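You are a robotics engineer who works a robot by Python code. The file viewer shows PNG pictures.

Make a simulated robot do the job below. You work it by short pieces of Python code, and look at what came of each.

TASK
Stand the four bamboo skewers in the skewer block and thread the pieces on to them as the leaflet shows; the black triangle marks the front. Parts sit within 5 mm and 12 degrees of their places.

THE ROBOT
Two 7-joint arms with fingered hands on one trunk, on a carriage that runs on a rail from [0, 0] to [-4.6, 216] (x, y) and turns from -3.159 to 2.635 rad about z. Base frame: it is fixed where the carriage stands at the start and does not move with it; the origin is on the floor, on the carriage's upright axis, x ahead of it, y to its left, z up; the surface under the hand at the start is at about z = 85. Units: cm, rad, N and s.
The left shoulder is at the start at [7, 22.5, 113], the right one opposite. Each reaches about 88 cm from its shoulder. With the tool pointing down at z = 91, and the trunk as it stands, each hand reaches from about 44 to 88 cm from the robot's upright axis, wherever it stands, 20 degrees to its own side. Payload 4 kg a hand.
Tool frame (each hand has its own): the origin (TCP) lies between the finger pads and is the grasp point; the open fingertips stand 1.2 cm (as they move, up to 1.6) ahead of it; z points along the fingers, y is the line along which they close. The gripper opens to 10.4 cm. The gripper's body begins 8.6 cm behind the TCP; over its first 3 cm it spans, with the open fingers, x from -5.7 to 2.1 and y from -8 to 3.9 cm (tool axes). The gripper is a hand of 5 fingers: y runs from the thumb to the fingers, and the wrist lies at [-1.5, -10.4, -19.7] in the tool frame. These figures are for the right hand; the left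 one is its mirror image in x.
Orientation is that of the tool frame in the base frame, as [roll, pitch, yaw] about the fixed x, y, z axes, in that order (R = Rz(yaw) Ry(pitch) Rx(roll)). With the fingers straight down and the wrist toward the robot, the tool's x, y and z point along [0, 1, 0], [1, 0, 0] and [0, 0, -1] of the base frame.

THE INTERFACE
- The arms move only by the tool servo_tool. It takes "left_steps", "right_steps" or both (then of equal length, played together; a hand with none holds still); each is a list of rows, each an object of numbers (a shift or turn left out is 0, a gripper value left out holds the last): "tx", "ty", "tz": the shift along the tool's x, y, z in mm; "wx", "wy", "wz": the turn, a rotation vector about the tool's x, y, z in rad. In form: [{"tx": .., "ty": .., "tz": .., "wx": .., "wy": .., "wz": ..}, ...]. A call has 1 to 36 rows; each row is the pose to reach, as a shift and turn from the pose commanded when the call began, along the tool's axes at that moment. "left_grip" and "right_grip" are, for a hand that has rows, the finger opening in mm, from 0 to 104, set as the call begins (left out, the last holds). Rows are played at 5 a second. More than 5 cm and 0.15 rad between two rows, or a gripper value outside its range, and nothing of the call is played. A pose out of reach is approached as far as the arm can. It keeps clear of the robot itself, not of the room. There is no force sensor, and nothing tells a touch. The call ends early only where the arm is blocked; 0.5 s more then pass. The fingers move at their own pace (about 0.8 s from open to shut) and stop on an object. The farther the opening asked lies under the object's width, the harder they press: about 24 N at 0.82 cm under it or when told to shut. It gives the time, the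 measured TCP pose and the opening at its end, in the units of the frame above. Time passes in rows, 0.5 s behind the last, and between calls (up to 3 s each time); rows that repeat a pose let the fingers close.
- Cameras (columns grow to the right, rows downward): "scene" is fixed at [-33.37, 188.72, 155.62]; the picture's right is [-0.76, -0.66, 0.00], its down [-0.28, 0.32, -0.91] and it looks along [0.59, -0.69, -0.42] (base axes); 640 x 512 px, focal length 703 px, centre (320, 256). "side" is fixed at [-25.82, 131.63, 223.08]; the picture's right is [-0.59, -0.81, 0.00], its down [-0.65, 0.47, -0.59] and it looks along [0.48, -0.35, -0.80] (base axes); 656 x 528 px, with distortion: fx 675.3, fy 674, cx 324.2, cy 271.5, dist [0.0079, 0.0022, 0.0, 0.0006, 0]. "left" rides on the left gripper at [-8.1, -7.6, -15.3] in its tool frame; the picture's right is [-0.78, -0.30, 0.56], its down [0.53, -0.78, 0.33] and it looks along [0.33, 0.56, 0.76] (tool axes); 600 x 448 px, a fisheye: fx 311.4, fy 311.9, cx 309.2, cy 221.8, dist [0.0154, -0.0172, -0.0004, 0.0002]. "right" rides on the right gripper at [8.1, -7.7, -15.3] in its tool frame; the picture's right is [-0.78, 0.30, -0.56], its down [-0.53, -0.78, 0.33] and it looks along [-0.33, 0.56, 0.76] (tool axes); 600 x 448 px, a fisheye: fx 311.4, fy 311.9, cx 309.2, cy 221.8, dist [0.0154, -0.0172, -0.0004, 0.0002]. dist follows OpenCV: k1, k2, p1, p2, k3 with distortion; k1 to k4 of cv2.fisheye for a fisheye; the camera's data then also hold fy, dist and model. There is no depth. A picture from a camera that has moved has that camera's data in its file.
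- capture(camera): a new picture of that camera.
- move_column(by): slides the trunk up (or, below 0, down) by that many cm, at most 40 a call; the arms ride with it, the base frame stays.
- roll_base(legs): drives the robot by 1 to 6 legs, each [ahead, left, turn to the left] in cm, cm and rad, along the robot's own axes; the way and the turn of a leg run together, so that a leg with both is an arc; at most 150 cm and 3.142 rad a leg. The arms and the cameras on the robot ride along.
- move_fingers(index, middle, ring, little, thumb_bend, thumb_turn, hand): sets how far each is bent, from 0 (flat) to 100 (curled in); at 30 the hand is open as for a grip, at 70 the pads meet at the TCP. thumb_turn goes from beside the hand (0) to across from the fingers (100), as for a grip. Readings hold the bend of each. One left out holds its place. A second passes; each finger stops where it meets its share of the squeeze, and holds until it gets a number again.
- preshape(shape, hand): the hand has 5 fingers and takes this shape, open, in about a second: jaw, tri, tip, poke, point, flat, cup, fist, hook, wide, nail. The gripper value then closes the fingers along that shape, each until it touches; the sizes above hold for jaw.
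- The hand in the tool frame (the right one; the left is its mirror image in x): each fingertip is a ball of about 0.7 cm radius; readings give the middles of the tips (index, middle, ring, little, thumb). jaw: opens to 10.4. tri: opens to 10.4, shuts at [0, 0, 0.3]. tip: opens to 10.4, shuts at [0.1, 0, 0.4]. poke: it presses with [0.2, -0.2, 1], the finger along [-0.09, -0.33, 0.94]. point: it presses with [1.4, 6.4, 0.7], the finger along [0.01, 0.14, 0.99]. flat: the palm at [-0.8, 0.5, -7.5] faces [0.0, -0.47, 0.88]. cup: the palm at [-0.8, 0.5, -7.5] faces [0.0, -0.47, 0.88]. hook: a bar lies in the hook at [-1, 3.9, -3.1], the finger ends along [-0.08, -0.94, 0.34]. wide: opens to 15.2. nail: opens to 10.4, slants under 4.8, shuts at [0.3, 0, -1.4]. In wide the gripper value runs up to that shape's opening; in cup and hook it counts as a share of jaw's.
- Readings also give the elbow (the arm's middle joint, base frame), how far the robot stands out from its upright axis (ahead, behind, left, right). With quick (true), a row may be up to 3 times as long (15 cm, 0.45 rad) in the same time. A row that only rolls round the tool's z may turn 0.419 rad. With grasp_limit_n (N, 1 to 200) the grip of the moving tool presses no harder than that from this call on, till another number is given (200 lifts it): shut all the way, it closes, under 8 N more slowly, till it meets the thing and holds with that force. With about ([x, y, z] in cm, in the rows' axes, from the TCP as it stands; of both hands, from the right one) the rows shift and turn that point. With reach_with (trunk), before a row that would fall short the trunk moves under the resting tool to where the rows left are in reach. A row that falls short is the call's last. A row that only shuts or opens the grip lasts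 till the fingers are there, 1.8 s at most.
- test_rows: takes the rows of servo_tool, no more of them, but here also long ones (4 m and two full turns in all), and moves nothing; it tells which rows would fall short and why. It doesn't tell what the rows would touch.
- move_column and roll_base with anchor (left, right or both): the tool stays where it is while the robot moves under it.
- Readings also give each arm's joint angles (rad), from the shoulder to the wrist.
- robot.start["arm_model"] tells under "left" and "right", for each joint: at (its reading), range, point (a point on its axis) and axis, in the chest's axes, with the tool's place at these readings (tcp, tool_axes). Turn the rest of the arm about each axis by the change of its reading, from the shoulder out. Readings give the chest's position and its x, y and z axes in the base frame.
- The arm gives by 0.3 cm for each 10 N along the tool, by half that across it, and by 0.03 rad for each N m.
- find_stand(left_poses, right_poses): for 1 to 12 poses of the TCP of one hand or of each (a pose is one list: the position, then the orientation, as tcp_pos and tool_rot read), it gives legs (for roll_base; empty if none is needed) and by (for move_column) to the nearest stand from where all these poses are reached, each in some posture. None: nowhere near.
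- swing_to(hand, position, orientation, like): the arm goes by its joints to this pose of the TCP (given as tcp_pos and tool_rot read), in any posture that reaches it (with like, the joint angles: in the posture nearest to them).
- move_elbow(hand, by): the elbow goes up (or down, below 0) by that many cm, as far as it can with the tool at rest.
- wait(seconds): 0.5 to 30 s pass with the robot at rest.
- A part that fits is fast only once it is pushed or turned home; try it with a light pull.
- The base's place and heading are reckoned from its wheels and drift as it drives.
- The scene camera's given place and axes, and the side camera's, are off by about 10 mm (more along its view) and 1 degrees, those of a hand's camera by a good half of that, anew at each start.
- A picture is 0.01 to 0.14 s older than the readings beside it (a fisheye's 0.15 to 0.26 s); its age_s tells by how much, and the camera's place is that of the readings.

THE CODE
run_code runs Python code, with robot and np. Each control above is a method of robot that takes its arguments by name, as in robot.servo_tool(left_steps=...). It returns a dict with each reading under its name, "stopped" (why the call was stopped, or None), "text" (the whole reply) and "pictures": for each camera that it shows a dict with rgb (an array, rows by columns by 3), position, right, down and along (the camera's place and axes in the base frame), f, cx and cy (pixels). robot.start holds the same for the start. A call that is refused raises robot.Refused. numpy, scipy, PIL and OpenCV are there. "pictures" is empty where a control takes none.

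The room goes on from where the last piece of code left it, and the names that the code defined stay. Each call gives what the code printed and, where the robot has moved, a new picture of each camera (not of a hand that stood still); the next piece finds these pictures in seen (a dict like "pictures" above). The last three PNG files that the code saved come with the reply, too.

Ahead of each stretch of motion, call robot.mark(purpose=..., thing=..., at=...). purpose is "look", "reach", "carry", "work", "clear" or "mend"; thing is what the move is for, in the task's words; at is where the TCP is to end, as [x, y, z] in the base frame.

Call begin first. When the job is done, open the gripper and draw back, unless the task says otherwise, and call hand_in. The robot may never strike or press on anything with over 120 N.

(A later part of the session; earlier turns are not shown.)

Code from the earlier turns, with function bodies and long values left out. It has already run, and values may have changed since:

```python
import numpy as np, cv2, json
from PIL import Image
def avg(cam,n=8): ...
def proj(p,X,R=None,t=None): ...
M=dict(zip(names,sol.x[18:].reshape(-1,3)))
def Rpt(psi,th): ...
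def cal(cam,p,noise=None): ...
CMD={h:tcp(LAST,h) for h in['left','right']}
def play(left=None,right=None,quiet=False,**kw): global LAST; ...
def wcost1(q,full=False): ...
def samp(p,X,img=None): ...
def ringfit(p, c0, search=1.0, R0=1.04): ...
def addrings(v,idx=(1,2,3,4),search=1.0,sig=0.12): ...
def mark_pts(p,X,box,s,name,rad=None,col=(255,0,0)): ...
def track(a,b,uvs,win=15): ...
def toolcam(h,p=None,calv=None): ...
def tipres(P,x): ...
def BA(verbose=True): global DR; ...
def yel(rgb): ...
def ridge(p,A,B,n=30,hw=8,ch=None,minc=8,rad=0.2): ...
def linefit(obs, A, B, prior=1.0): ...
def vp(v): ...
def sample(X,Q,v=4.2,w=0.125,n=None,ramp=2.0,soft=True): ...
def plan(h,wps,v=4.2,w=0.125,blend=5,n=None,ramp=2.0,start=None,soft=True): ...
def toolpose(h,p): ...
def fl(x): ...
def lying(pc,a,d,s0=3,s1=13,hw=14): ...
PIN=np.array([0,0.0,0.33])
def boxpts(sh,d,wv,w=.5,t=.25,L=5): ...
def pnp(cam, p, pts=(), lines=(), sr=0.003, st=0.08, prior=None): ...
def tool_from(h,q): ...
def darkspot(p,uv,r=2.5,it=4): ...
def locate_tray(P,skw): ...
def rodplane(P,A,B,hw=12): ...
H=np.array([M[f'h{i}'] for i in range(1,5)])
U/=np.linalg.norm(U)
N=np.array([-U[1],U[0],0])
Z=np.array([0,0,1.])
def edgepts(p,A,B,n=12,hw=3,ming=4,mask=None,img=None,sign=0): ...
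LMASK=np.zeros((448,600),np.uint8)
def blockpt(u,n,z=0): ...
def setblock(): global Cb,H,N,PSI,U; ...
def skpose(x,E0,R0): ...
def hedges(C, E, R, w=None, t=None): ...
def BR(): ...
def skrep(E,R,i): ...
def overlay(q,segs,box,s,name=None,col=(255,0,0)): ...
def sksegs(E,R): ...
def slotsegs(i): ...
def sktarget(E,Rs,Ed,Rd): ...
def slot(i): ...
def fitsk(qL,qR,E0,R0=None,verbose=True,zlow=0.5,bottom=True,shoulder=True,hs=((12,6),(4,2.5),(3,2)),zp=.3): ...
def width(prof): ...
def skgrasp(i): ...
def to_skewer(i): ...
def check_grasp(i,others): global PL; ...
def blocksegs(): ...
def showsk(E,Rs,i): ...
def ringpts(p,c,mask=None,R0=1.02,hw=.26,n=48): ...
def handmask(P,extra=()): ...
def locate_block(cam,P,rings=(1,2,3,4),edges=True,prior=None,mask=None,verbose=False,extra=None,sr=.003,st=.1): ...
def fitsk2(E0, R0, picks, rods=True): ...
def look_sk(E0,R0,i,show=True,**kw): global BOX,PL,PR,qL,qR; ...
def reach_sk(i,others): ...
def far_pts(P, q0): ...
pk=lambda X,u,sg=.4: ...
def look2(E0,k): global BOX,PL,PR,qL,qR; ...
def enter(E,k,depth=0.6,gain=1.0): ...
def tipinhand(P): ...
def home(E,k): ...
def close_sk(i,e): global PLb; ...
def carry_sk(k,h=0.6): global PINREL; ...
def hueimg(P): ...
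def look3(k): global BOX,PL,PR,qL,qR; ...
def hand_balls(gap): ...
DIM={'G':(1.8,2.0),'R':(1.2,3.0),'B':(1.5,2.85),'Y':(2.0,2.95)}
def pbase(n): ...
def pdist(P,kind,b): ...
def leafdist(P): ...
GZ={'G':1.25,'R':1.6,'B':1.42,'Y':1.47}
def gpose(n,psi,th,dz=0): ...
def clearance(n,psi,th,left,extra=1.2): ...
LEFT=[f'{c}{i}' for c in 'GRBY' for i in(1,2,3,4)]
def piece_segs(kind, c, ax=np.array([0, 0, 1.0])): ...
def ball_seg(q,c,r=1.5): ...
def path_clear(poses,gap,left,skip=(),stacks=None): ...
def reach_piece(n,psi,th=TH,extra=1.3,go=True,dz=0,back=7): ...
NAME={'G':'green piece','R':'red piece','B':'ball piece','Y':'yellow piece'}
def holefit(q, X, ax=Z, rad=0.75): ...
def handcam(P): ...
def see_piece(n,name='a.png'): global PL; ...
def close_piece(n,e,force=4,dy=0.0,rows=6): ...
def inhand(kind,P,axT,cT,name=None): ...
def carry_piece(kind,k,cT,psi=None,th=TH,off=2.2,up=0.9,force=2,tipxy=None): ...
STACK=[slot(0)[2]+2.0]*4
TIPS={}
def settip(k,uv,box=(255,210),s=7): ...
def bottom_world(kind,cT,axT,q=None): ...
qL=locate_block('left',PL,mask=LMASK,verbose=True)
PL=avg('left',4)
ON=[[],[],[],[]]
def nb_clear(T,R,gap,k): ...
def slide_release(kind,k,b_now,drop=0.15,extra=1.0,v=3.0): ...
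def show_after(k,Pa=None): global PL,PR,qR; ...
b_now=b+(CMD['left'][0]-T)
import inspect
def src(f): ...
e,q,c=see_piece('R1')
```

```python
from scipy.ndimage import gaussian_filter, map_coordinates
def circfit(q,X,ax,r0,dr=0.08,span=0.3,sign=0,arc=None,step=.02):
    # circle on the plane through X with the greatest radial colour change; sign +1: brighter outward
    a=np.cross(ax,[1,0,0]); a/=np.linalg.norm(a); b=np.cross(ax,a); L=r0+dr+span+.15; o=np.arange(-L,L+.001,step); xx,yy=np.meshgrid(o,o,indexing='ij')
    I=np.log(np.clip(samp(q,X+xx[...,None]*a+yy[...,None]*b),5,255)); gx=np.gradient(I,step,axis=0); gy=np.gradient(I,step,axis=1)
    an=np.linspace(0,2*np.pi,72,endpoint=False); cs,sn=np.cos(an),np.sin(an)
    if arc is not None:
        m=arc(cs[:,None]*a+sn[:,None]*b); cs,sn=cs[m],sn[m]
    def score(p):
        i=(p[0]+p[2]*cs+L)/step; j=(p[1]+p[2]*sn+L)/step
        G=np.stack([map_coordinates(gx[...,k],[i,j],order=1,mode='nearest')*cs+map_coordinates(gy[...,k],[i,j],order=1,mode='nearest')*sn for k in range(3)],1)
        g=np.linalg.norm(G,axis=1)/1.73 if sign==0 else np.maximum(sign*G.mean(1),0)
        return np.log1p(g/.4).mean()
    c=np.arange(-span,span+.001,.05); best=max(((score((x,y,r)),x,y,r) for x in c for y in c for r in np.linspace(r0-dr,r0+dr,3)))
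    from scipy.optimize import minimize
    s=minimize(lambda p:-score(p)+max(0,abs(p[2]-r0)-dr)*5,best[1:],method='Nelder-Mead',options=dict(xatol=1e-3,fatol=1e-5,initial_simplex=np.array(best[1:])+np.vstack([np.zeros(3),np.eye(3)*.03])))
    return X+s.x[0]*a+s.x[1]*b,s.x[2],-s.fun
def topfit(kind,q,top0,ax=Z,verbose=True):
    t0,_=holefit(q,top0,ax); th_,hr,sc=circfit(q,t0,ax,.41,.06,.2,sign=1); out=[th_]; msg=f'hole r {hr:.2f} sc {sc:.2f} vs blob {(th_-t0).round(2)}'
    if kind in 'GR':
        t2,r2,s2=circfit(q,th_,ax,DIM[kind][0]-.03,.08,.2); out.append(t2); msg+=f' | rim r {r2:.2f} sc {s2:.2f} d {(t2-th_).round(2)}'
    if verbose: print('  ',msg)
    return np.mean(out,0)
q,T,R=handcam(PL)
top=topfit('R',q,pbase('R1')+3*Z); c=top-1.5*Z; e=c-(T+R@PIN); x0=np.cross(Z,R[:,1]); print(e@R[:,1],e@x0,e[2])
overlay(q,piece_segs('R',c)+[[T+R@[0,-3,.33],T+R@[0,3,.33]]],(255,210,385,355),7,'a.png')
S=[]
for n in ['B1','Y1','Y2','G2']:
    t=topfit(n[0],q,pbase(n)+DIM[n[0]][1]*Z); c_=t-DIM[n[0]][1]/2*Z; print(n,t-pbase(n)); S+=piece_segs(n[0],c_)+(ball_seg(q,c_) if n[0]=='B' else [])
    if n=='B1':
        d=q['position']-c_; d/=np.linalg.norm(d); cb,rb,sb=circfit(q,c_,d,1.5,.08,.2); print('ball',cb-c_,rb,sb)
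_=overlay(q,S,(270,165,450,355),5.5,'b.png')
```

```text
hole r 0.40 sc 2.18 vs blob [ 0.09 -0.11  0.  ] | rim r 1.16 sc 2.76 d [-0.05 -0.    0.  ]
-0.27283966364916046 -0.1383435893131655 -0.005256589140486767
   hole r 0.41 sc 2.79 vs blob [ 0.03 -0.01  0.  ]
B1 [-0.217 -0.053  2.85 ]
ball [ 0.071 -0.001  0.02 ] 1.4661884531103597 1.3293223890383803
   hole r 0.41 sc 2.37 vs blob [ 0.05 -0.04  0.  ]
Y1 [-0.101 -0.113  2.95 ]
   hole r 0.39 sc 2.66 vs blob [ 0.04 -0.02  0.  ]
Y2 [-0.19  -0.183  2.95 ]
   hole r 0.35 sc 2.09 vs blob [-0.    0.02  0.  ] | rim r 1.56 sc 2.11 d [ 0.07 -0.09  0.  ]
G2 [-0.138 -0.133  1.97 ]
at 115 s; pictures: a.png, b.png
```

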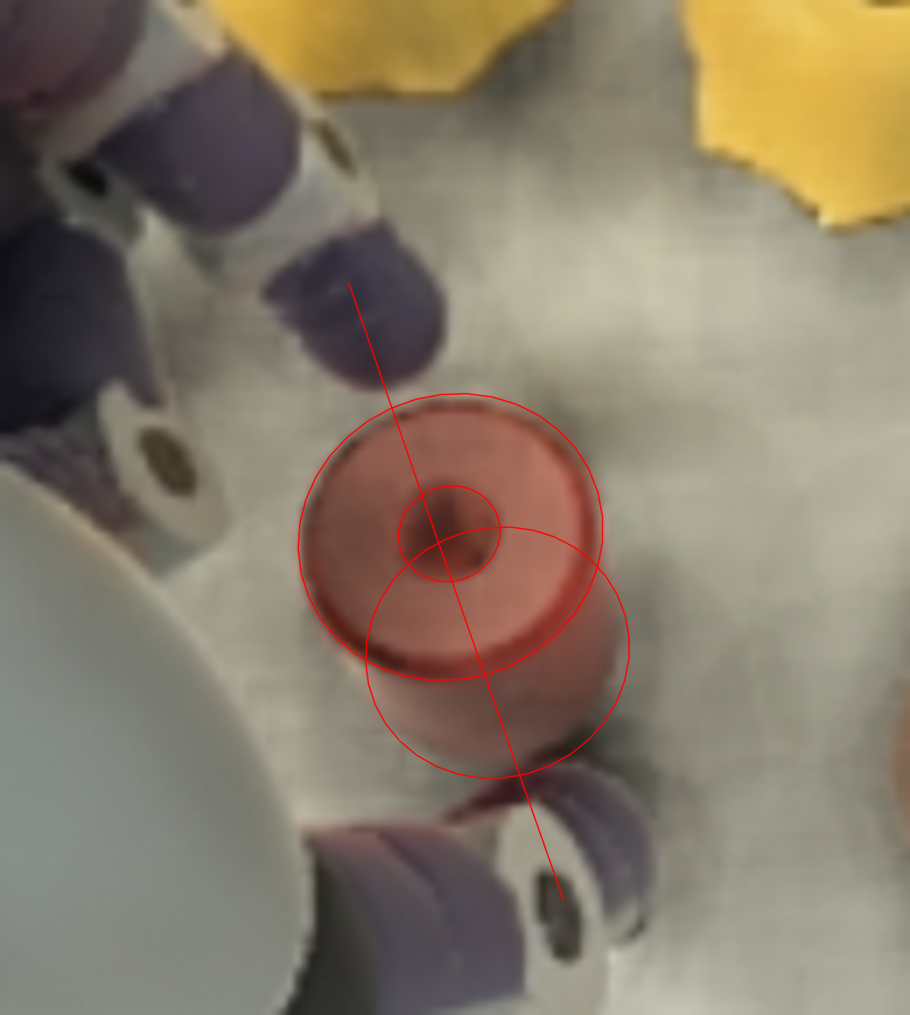

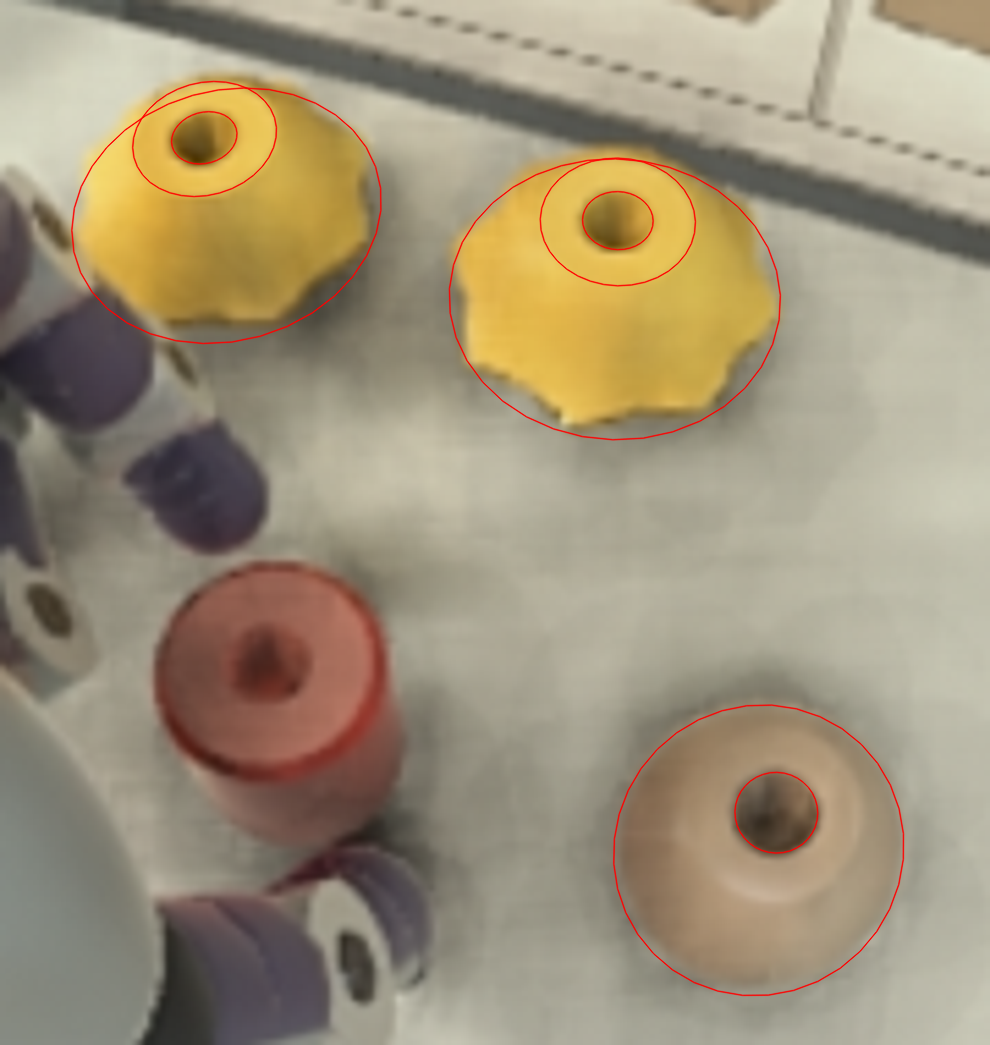

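```python
DIM['R']=(1.18,3.0)
def see_piece(n,name='a.png'):
    global PL
    PL=avg('left',6); q,T,R=handcam(PL); h=DIM[n[0]][1]; top=topfit(n[0],q,pbase(n)+h*Z); c=top-h/2*Z
    e=c-(T+R@PIN); x0=np.cross(Z,R[:,1]); print('  moved from map',top-pbase(n)-h*Z,'centre - pin (y,x0,z)',np.array([e@R[:,1],e@x0,e[2]]))
    S=piece_segs(n[0],c)+(ball_seg(q,c) if n[0]=='B' else [])+[[T+R@[0,-3,.33],T+R@[0,3,.33]]]
    overlay(q,S,(255,210,385,355),7,name); return e,q,c
def close_piece(n,e,force=4,dy=0.0,dx=0.0,rows=6):
    T,R=CMD['left']; x0=np.cross(Z,R[:,1]); kind=n[0]
    sh=(e@R[:,1]+0.05+dy)*R[:,1]+(e@x0+dx)*x0+(e[2]+GZ[kind]-DIM[kind][1]/2)*Z
    r=play(left=[(T+sh,R)]*rows,left_grip=0,grasp_limit_n=force); f=np.array(r['left_fingertips']); print('  shift',sh,'tips',f[[0,4]].ravel(),'gap',f[0,1]-f[4,1])
    return r
def inhand(kind,P,axT,cT,name=None):
    tc=toolcam('left',P); h=DIM[kind][1]; top=topfit(kind,tc,cT+axT*h/2,axT); c=top-axT*h/2
    if name: overlay(tc,piece_segs(kind,c,axT)+(ball_seg(tc,c) if kind=='B' else []),(255,210,385,355),7,name)
    x0=np.cross(axT,[0,1,0]); d=c-PIN; print('   in hand (y,x0,ax)',np.array([d[1],d@x0,d@axT]))
    return c
# neighbours measured in this picture refine the map
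for n in ['B1','Y1','Y2']:
    t=topfit(n[0],q,pbase(n)+DIM[n[0]][1]*Z,verbose=False); print(n,M[n]); 
e,q,c=see_piece('R1')
close_piece('R1',e,force=4,dx=-0.03)
kind='R'; axT=CMD['left'][1].T@Z; cT=PIN-axT*(GZ[kind]-DIM[kind][1]/2)
P=avg('left',4); cT=inhand(kind,P,axT,cT,'b.png'); LEFT.remove('R1')
```

```text
B1 [ 51.429 116.007  87.123]
Y1 [ 57.036 119.928  88.62 ]
Y2 [ 56.518 125.021  88.618]
   hole r 0.39 sc 2.18 vs blob [ 0.09 -0.11  0.  ] | rim r 1.16 sc 2.76 d [-0.05 -0.    0.  ]
  moved from map [-0.013 -0.163  0.   ] centre - pin (y,x0,z) [-0.273 -0.138 -0.005]
left n 6 t 116.3 tcp [ 50.63 121.28  87.72] err [0.113 0.229 0.086] mrad [-1.5  0.5 -1.9] open 1.62 q [ 0.99  1.49 -1.53  1.62  0.75 -0.41  1.66] elb [9.12, 122.24, 121.48] chest 123.9
  shift [-0.04  -0.277  0.095] tips [ 0.04  1.67  0.51 -0.05 -1.76  0.26] gap 3.4299999999999997
   hole r 0.40 sc 2.16 vs blob [-0.17  0.    0.08] | rim r 1.16 sc 2.67 d [ 0.02 -0.07 -0.01]
   in hand (y,x0,ax) [ 0.111 -0.027 -0.1  ]
at 116 s; pictures: scene, left, side, a.png, b.png
```

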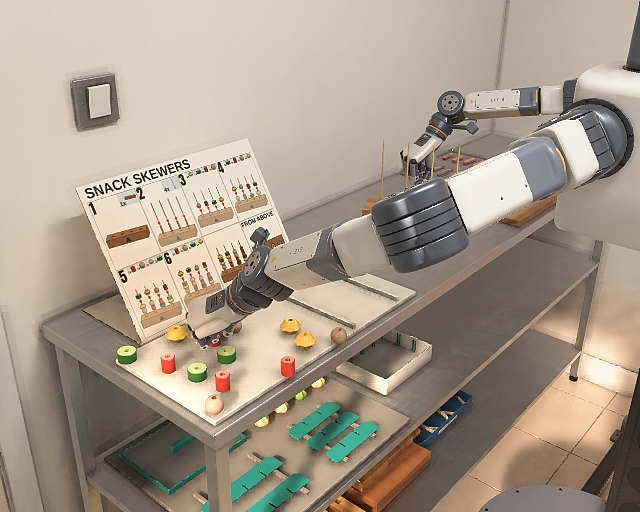

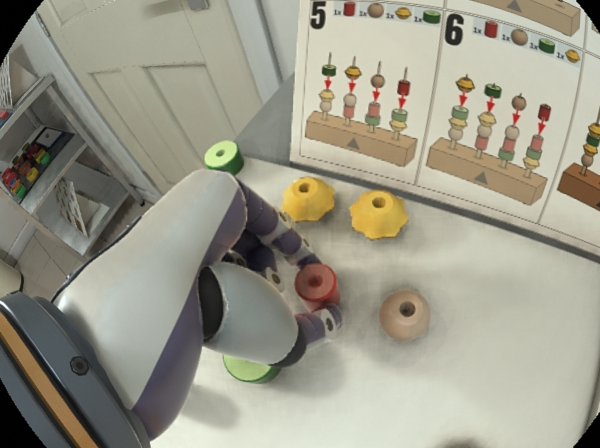

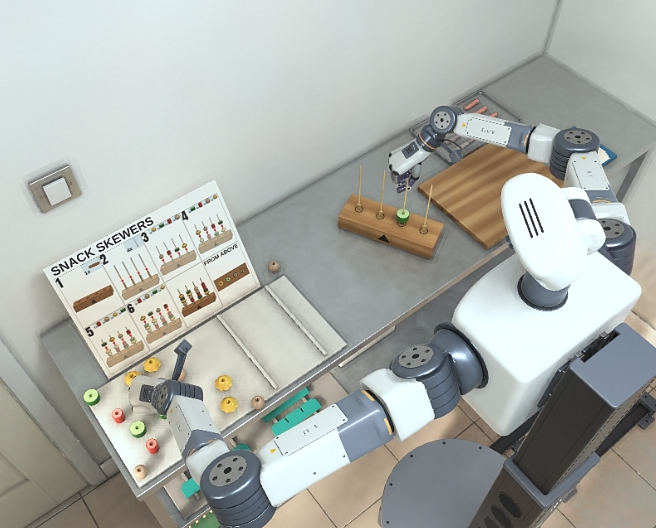

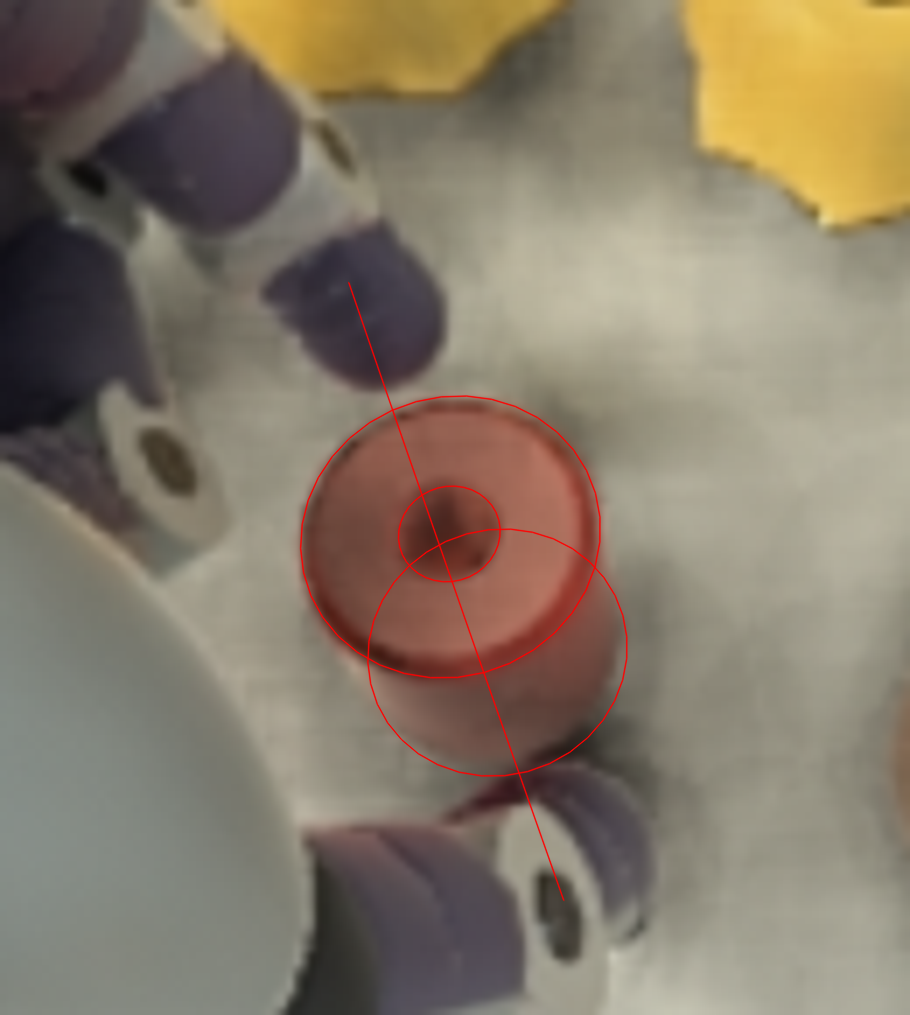

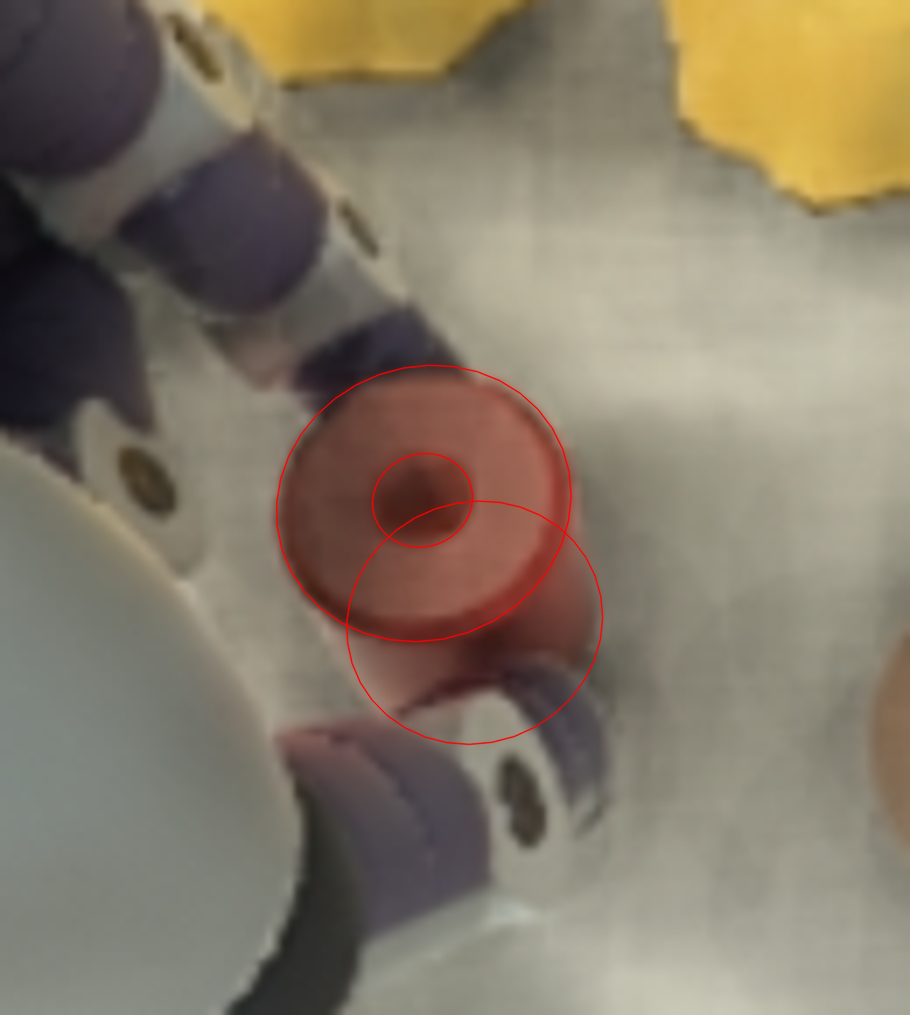

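```python
k=1
carry_piece(kind,k,cT)
def at_hover(kind,k):
    global PL,qL,cT
    PL=avg('left',6); c3=inhand(kind,PL,axT,cT); print('   creep',c3-cT); cT=c3
    qL=locate_block('left',PL,mask=LMASK,verbose=True)
    tc=toolcam('left',PL); t_,R_=tool_from('left',qL); c=t_+R_@cT
    S=piece_segs(kind,c,R_@axT)+(ball_seg(qL,c) if kind=='B' else [])
    an=np.linspace(0,2*np.pi,25); S+=[TIPS[k]+.3*np.c_[np.cos(an),np.sin(an),0*an]]
    overlay(qL,S,(255,210,385,355),7,'b.png'); print('   expected tip px',(proj(qL,TIPS[k])[0]-[255,210]+.5)*7-.5,'axis',R_@axT)
at_hover(kind,k)
```

```text
22 every row is in reach clear (2.77, 'sk2')
left n 22 t 121.3 tcp [ 57.74  53.51 109.52] err [-0.216  0.129  0.068] mrad [ 0.6 -0.3  2.2] open 1.72 q [ 1.48  0.03 -1.38  1.55  0.71 -1.65  2.04] elb [39.12, 88.32, 121.08] chest 123.8
  tips [-0.01  1.82  0.44 -0.05 -1.76  0.26]
   hole r 0.39 sc 3.17 vs blob [-0.02  0.02  0.01] | rim r 1.16 sc 2.84 d [-0.01 -0.09  0.  ]
   in hand (y,x0,ax) [ 0.152 -0.065 -0.1  ]
   creep [-0.035  0.04   0.016]
 ring1 24 0.06 ring2 39 0.05 ring4 29 0.06 edge 14 0.54 edge 5 0.58 edge 20 -0.05 edge 20 0.09 edge 9 0.09
   left [ 1.407 -0.172 -1.602  0.03   0.039  0.037] 7.34
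   expected tip px [717.865 564.056] axis [ 0.    -0.002  1.   ]
at 121 s; pictures: scene, left, side, b.png
```

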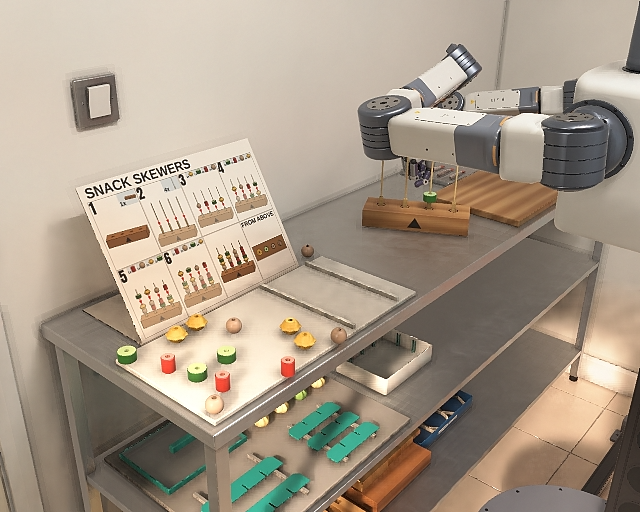

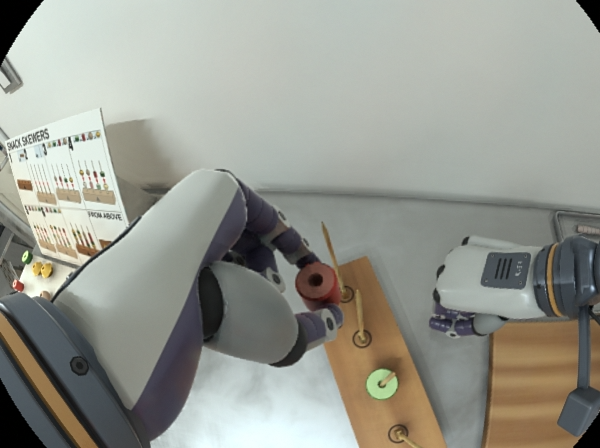

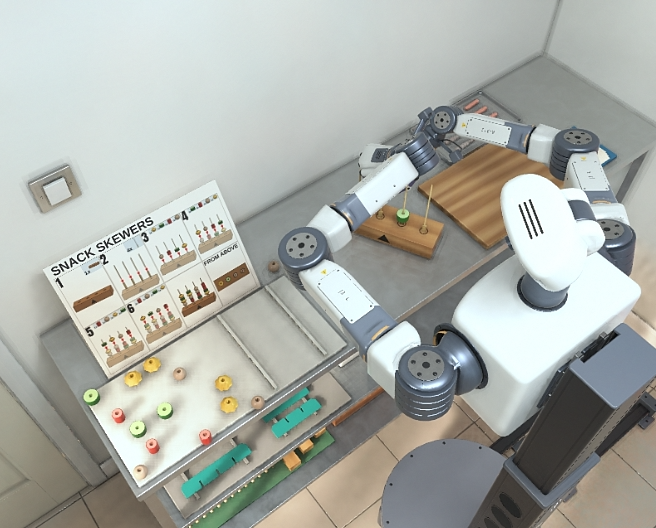

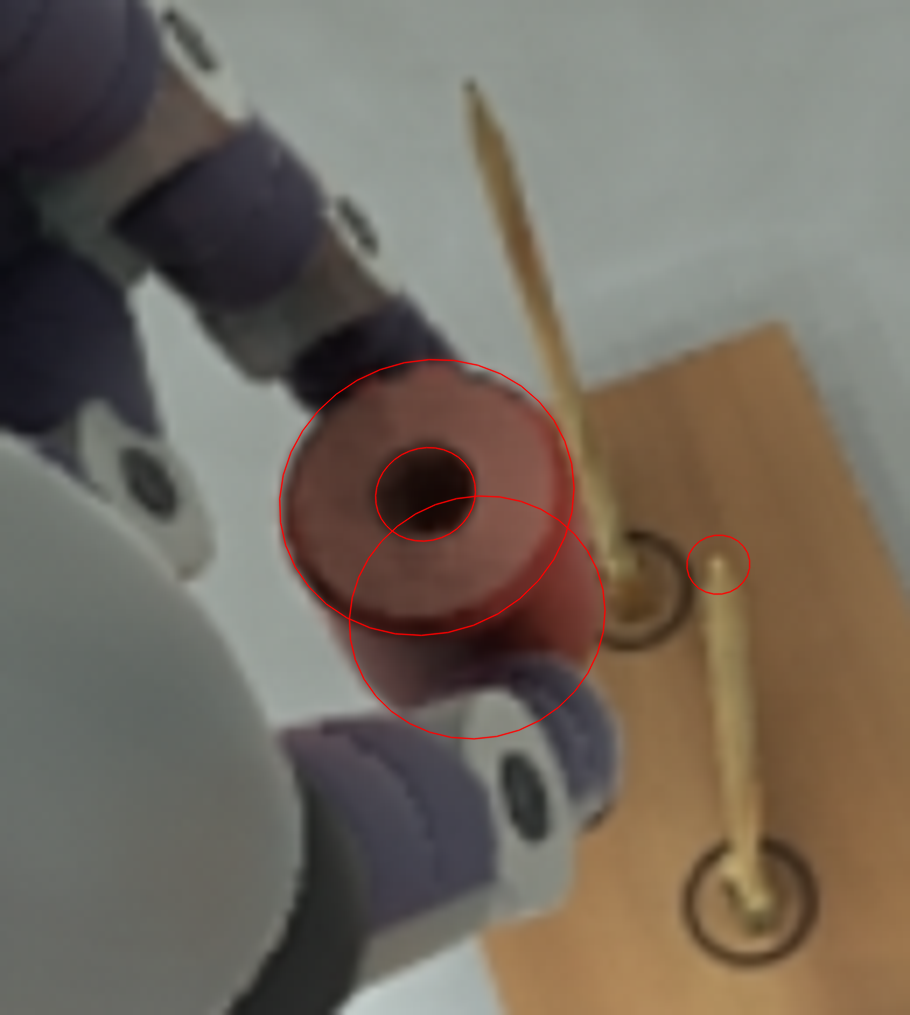

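```python
def over_tip(kind,k):
    global PL,qL,b_now
    T,R=CMD['left']; b=bottom_world(kind,cT,axT); d=TIPS[k]+0.35*Z-b
    play(left=plan('left',[(T+d*[1,1,.3],R),(T+d,R)],v=1.5,blend=.5))
    PL=avg('left',4); qL=locate_block('left',PL,mask=LMASK); b_now=bottom_world(kind,cT,axT); er=b_now-TIPS[k]; print('   bottom - tip (u,n,z)',BR().T@er)
    return er
def enter_piece(kind,k,er,gain=.7):
    global PL,b_now,Pe
    T,R=CMD['left']; h=DIM[kind][1]; robot.mark(purpose='work',thing=NAME[kind],at=fl(np.r_[H[k][:2],STACK[k]+h/2+.5]))
    s=-er*[gain,gain,0]; lean=(slot(k)-TIPS[k])*[1,1,0]*(h+1.3)/17
    play(left=plan('left',[(T+s-.3*Z,R),(T+s+lean-(h+1.3+er[2])*Z,R)],v=1.1,blend=.3))
    b_now=b_now+(CMD['left'][0]-T)
    Pe=avg('left',4); tc=toolcam('left',Pe); t_,R_=tool_from('left',qL)
    overlay(tc,piece_segs(kind,cT,axT)+(ball_seg(tc,cT) if kind=='B' else []),(255,210,385,355),7,'b.png')
def slide_plan(kind,k,drop=.15,extra=1.0):
    T,R=CMD['left']; f=(STACK[k]+drop-slot(k)[2])/17
    bd=np.r_[(slot(k)+0.5*f*(TIPS[k]-slot(k)))[:2],STACK[k]+drop]; T2=T+bd-b_now; gap=2*DIM[kind][0]+extra
    pL=plan('left',[(T2,R)],v=3); return min(nb_clear(t,R_,2*DIM[kind][0],k) for t,R_ in pL),nb_clear(T2,R,gap,k)
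settip(k,(716,562))
er=over_tip(kind,k)
if np.hypot(*er[:2])<.22:
    enter_piece(kind,k,er); print(slide_plan(kind,k))
```

```text
tip 2 lean (u,n) [-0.053  0.004]
left n 5 t 122.4 tcp [ 59.06  51.67 109.06] err [0.022 0.309 0.061] mrad [ 0.6 -0.3  2.2] open 1.67 q [ 1.48 -0.03 -1.38  1.44  0.7  -1.61  2.02] elb [39.32, 85.95, 120.97] chest 123.8
   bottom - tip (u,n,z) [0.054 0.022 0.52 ]
left n 8 t 124.4 tcp [ 59.06  51.36 104.08] err [ 0.035  0.025 -0.098] mrad [ 1.9 -2.7  0.5] open 1.73 q [ 1.41 -0.03 -1.44  1.44  0.64 -1.55  2.06] elb [38.7, 86.47, 118.14] chest 123.65
((0.75, 'sk2'), (0.7, 'G@3'))
at 124 s; pictures: scene, left, side, b.png
```

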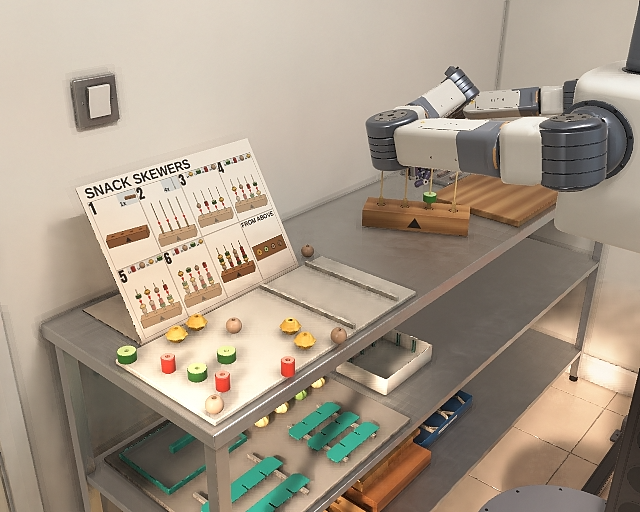

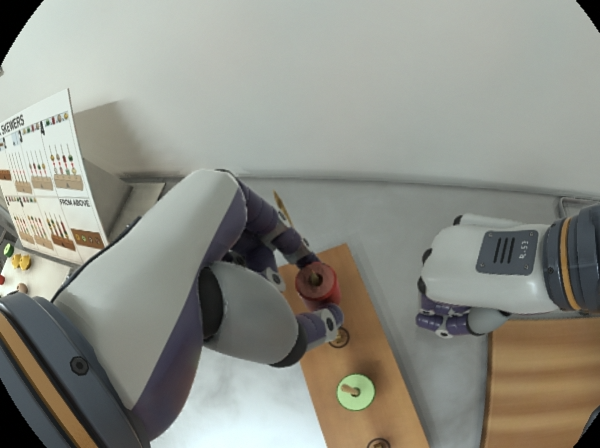

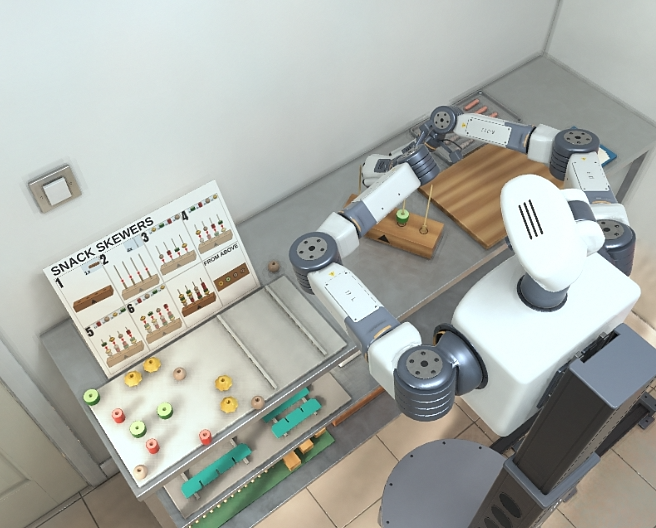

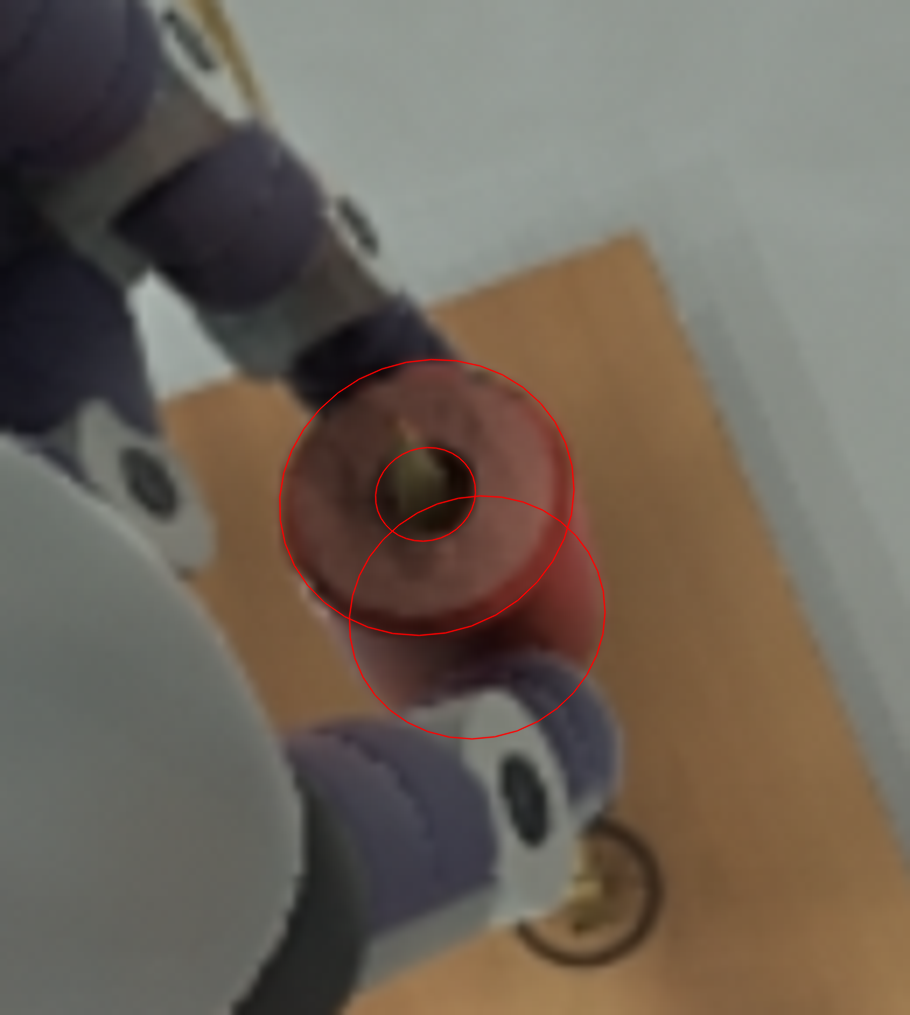

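```python
Pa=slide_release(kind,k,b_now,drop=0.25,extra=1.0); show_after(k,Pa)
for n in ['B1','B2','B3']:
    print(n,[(p,round(clearance(n,p,25,LEFT)[0],2),clearance(n,p,25,LEFT)[1]) for p in (20,30,40,50,60,70)])
for n in ['Y1','Y2','Y3','Y4']:
    print(n,[(p,round(clearance(n,p,25,LEFT)[0],2),clearance(n,p,25,LEFT)[1]) for p in (1,23,46,68)])
```

```text
slide clear (0.75, 'sk2') open (0.73, 'G@3')
left n 7 t 125.9 tcp [59.01 51.46 93.73] err [-0.036  0.124  0.002] mrad [0.9 1.1 1.7] open 1.73 q [ 1.25 -0.03 -1.57  1.36  0.5  -1.4   2.14] elb [37.44, 86.06, 113.61] chest 124.01
   [-0.01, 1.82, 0.44] [-0.04, -1.74, 0.3]
left n 1 t 127.3 tcp [59.03 51.43 93.88] err [-0.016  0.094  0.152] mrad [ 1.9 -0.6  1.6] open 3.37 q [ 1.25 -0.03 -1.57  1.36  0.5  -1.41  2.14] elb [37.44, 86.06, 113.61] chest 124.01
B1 [(20, np.float64(1.15), 'Y1'), (30, np.float64(1.1), 'Y1'), (40, np.float64(1.19), 'Y1'), (50, np.float64(1.41), 'G3'), (60, np.float64(1.39), 'G3'), (70, np.float64(1.72), 'G3')]
B2 [(20, np.float64(3.72), 'R3'), (30, np.float64(4.18), 'R3'), (40, np.float64(4.17), 'R3'), (50, np.float64(3.69), 'R3'), (60, np.float64(3.19), 'R3'), (70, np.float64(2.69), 'R3')]
B3 [(20, np.float64(0.79), 'Y4'), (30, np.float64(1.0), 'Y4'), (40, np.float64(0.73), 'Y4'), (50, np.float64(0.59), 'Y4'), (60, np.float64(0.6), 'Y4'), (70, np.float64(0.77), 'Y4')]
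Y1 [(1, np.float64(0.34), 'Y2'), (23, np.float64(-0.06), 'Y2'), (46, np.float64(0.07), 'Y2'), (68, np.float64(-0.18), 'Y2')]
Y2 [(1, np.float64(1.1), 'leaf'), (23, np.float64(1.3), 'leaf'), (46, np.float64(1.0), 'Y1'), (68, np.float64(-0.27), 'Y1')]
Y3 [(1, np.float64(-0.49), 'Y4'), (23, np.float64(0.53), 'Y4'), (46, np.float64(1.17), 'Y4'), (68, np.float64(0.37), 'Y4')]
Y4 [(1, np.float64(-0.12), 'Y3'), (23, np.float64(0.96), 'Y3'), (46, np.float64(0.65), 'B3'), (68, np.float64(0.36), 'B3')]
at 127 s; pictures: scene, left, side, a.png
```

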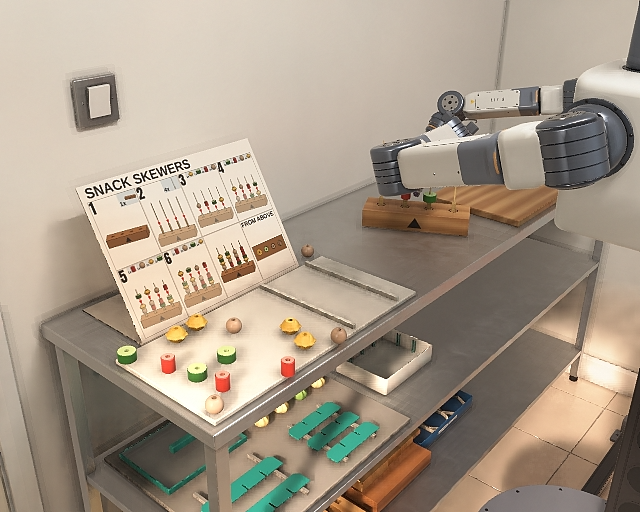

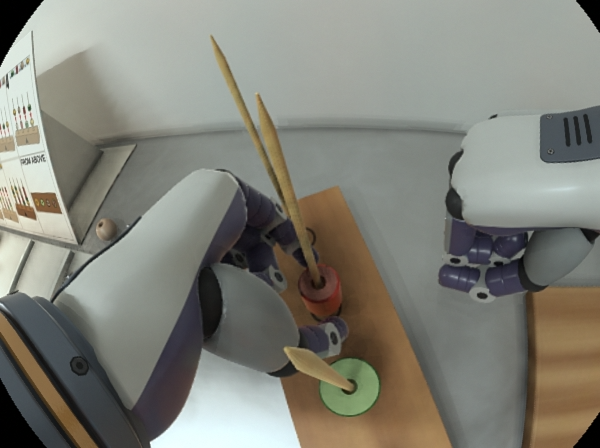

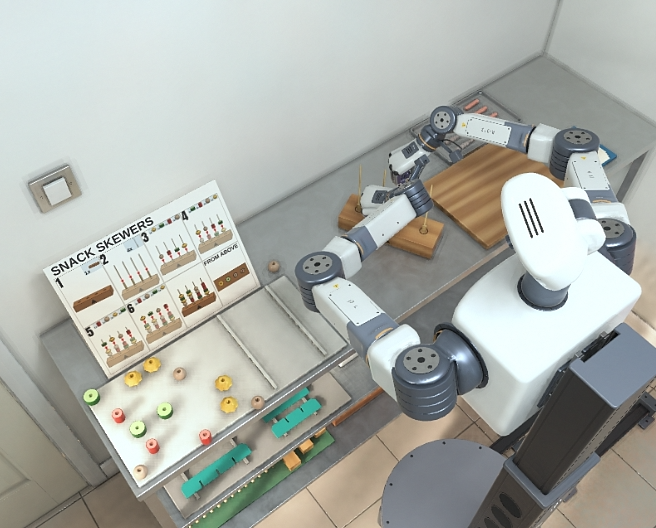

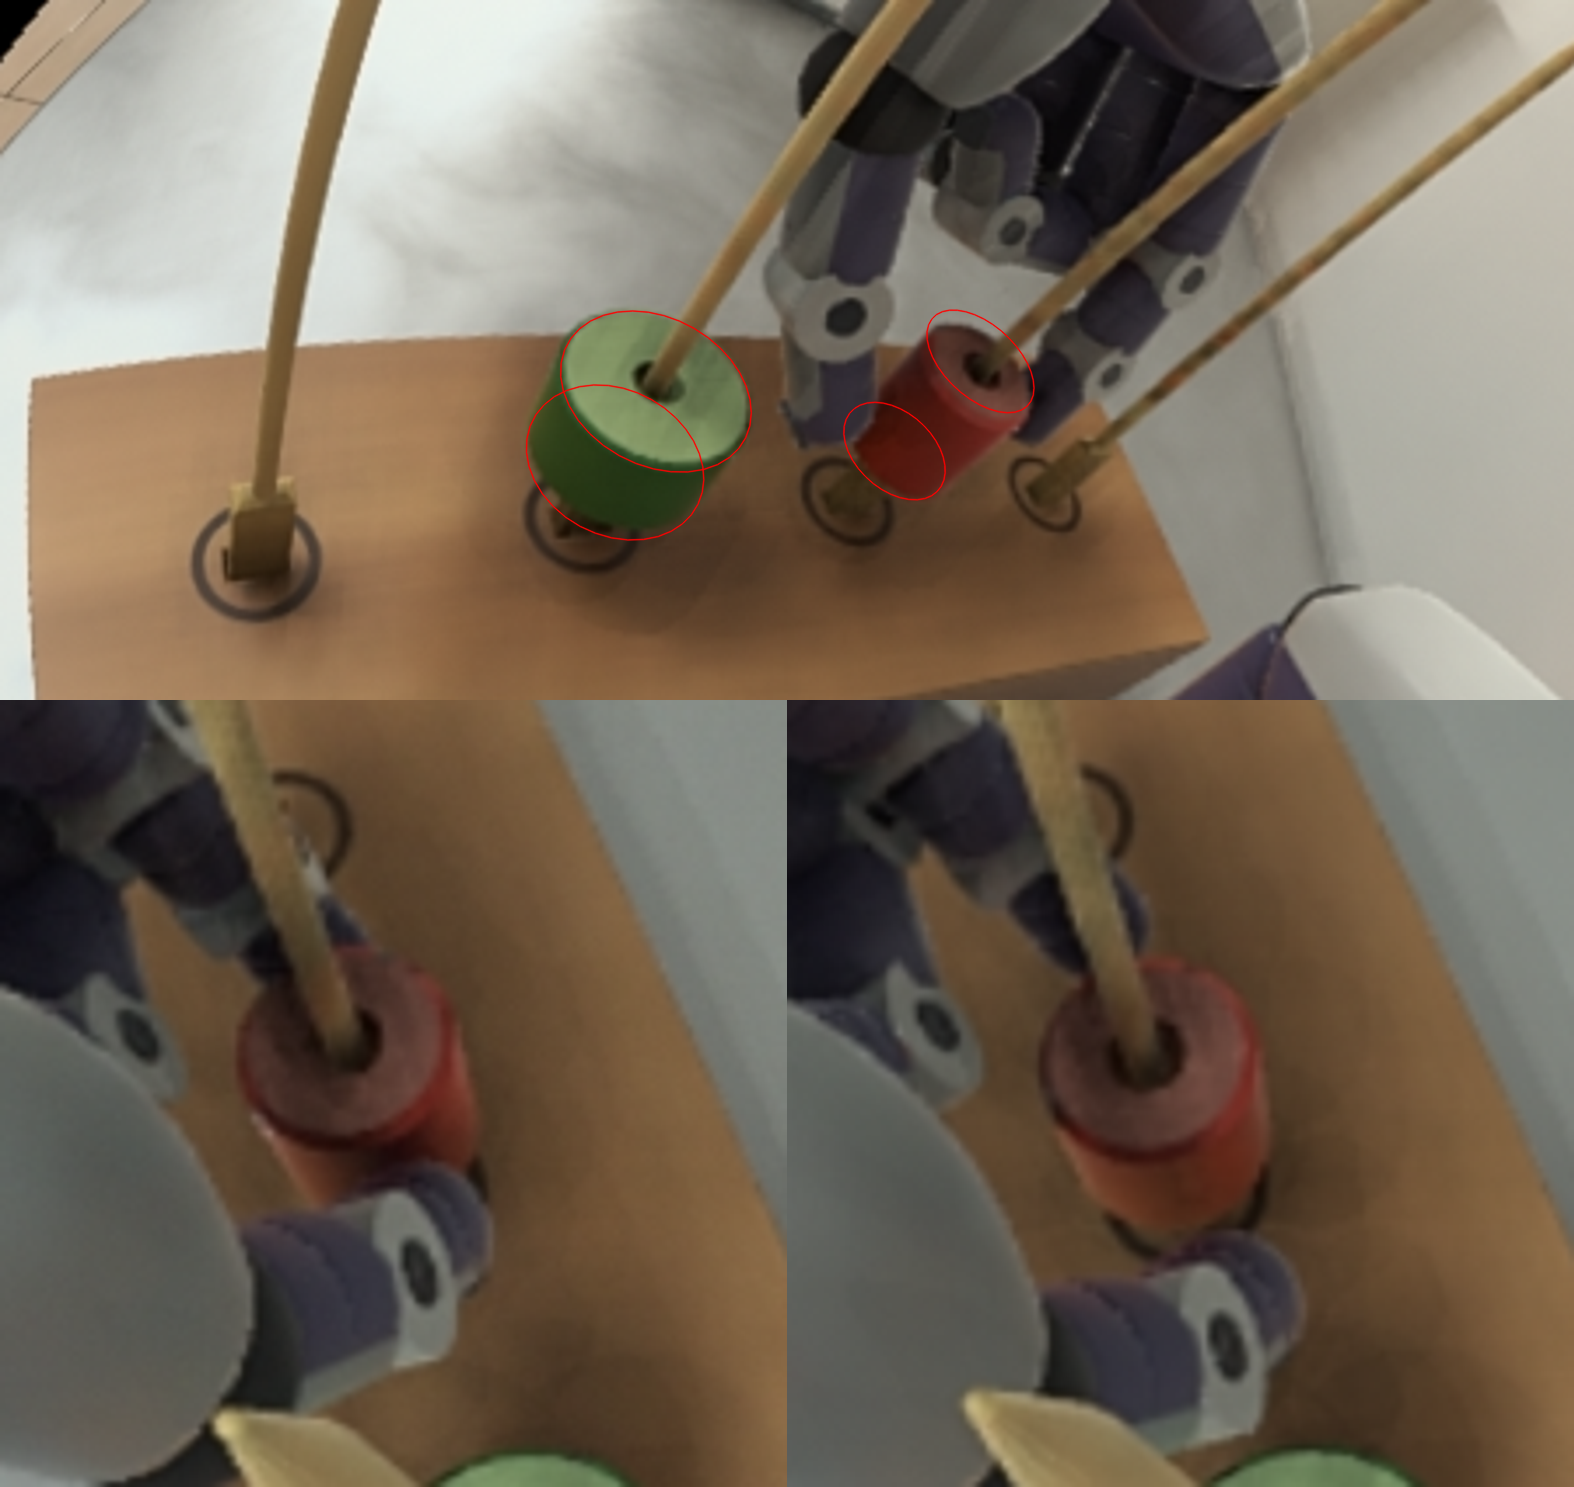

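```python
M['B1']=M['B1']+np.array([-.12,-.1,0]); M['Y1']=M['Y1']+np.array([-.08,-.1,0]); M['Y2']=M['Y2']+np.array([-.12,-.14,0])
reach_piece('B1',40,th=25,extra=1.2)
e,q,c=see_piece('B1')
d=q['position']-c; d/=np.linalg.norm(d); cb,rb,sb=circfit(q,c,d,1.5,.08,.2); print('ball outline',cb-c,rb,sb)
```

```text
21 every row is in reach clear (1.22, 'Y1') own (0.48, 'B1')
left n 21 t 131.8 tcp [ 51.12 116.16  87.41] err [-0.099  0.146  0.001] mrad [ 2.2  2.5 -6.2] open 4.06 q [ 1.02  1.46 -1.56  1.7   0.66 -0.45  1.7 ] elb [9.96, 122.31, 121.15] chest 124.03
[[-0.01, 2.8, 0.35], [0.76, -0.43, -4.81], [2.49, -0.74, -5.55], [3.56, -0.79, -6.18], [-0.03, -2.87, 0.25]]
   hole r 0.41 sc 2.51 vs blob [ 0.08 -0.09  0.  ]
  moved from map [ 0.055 -0.078 -0.   ] centre - pin (y,x0,z) [-0.024 -0.193  0.025]
ball outline [0.018 0.02  0.011] 1.4570055319263586 1.6447201151835422
at 132 s; pictures: scene, left, side, a.png
```

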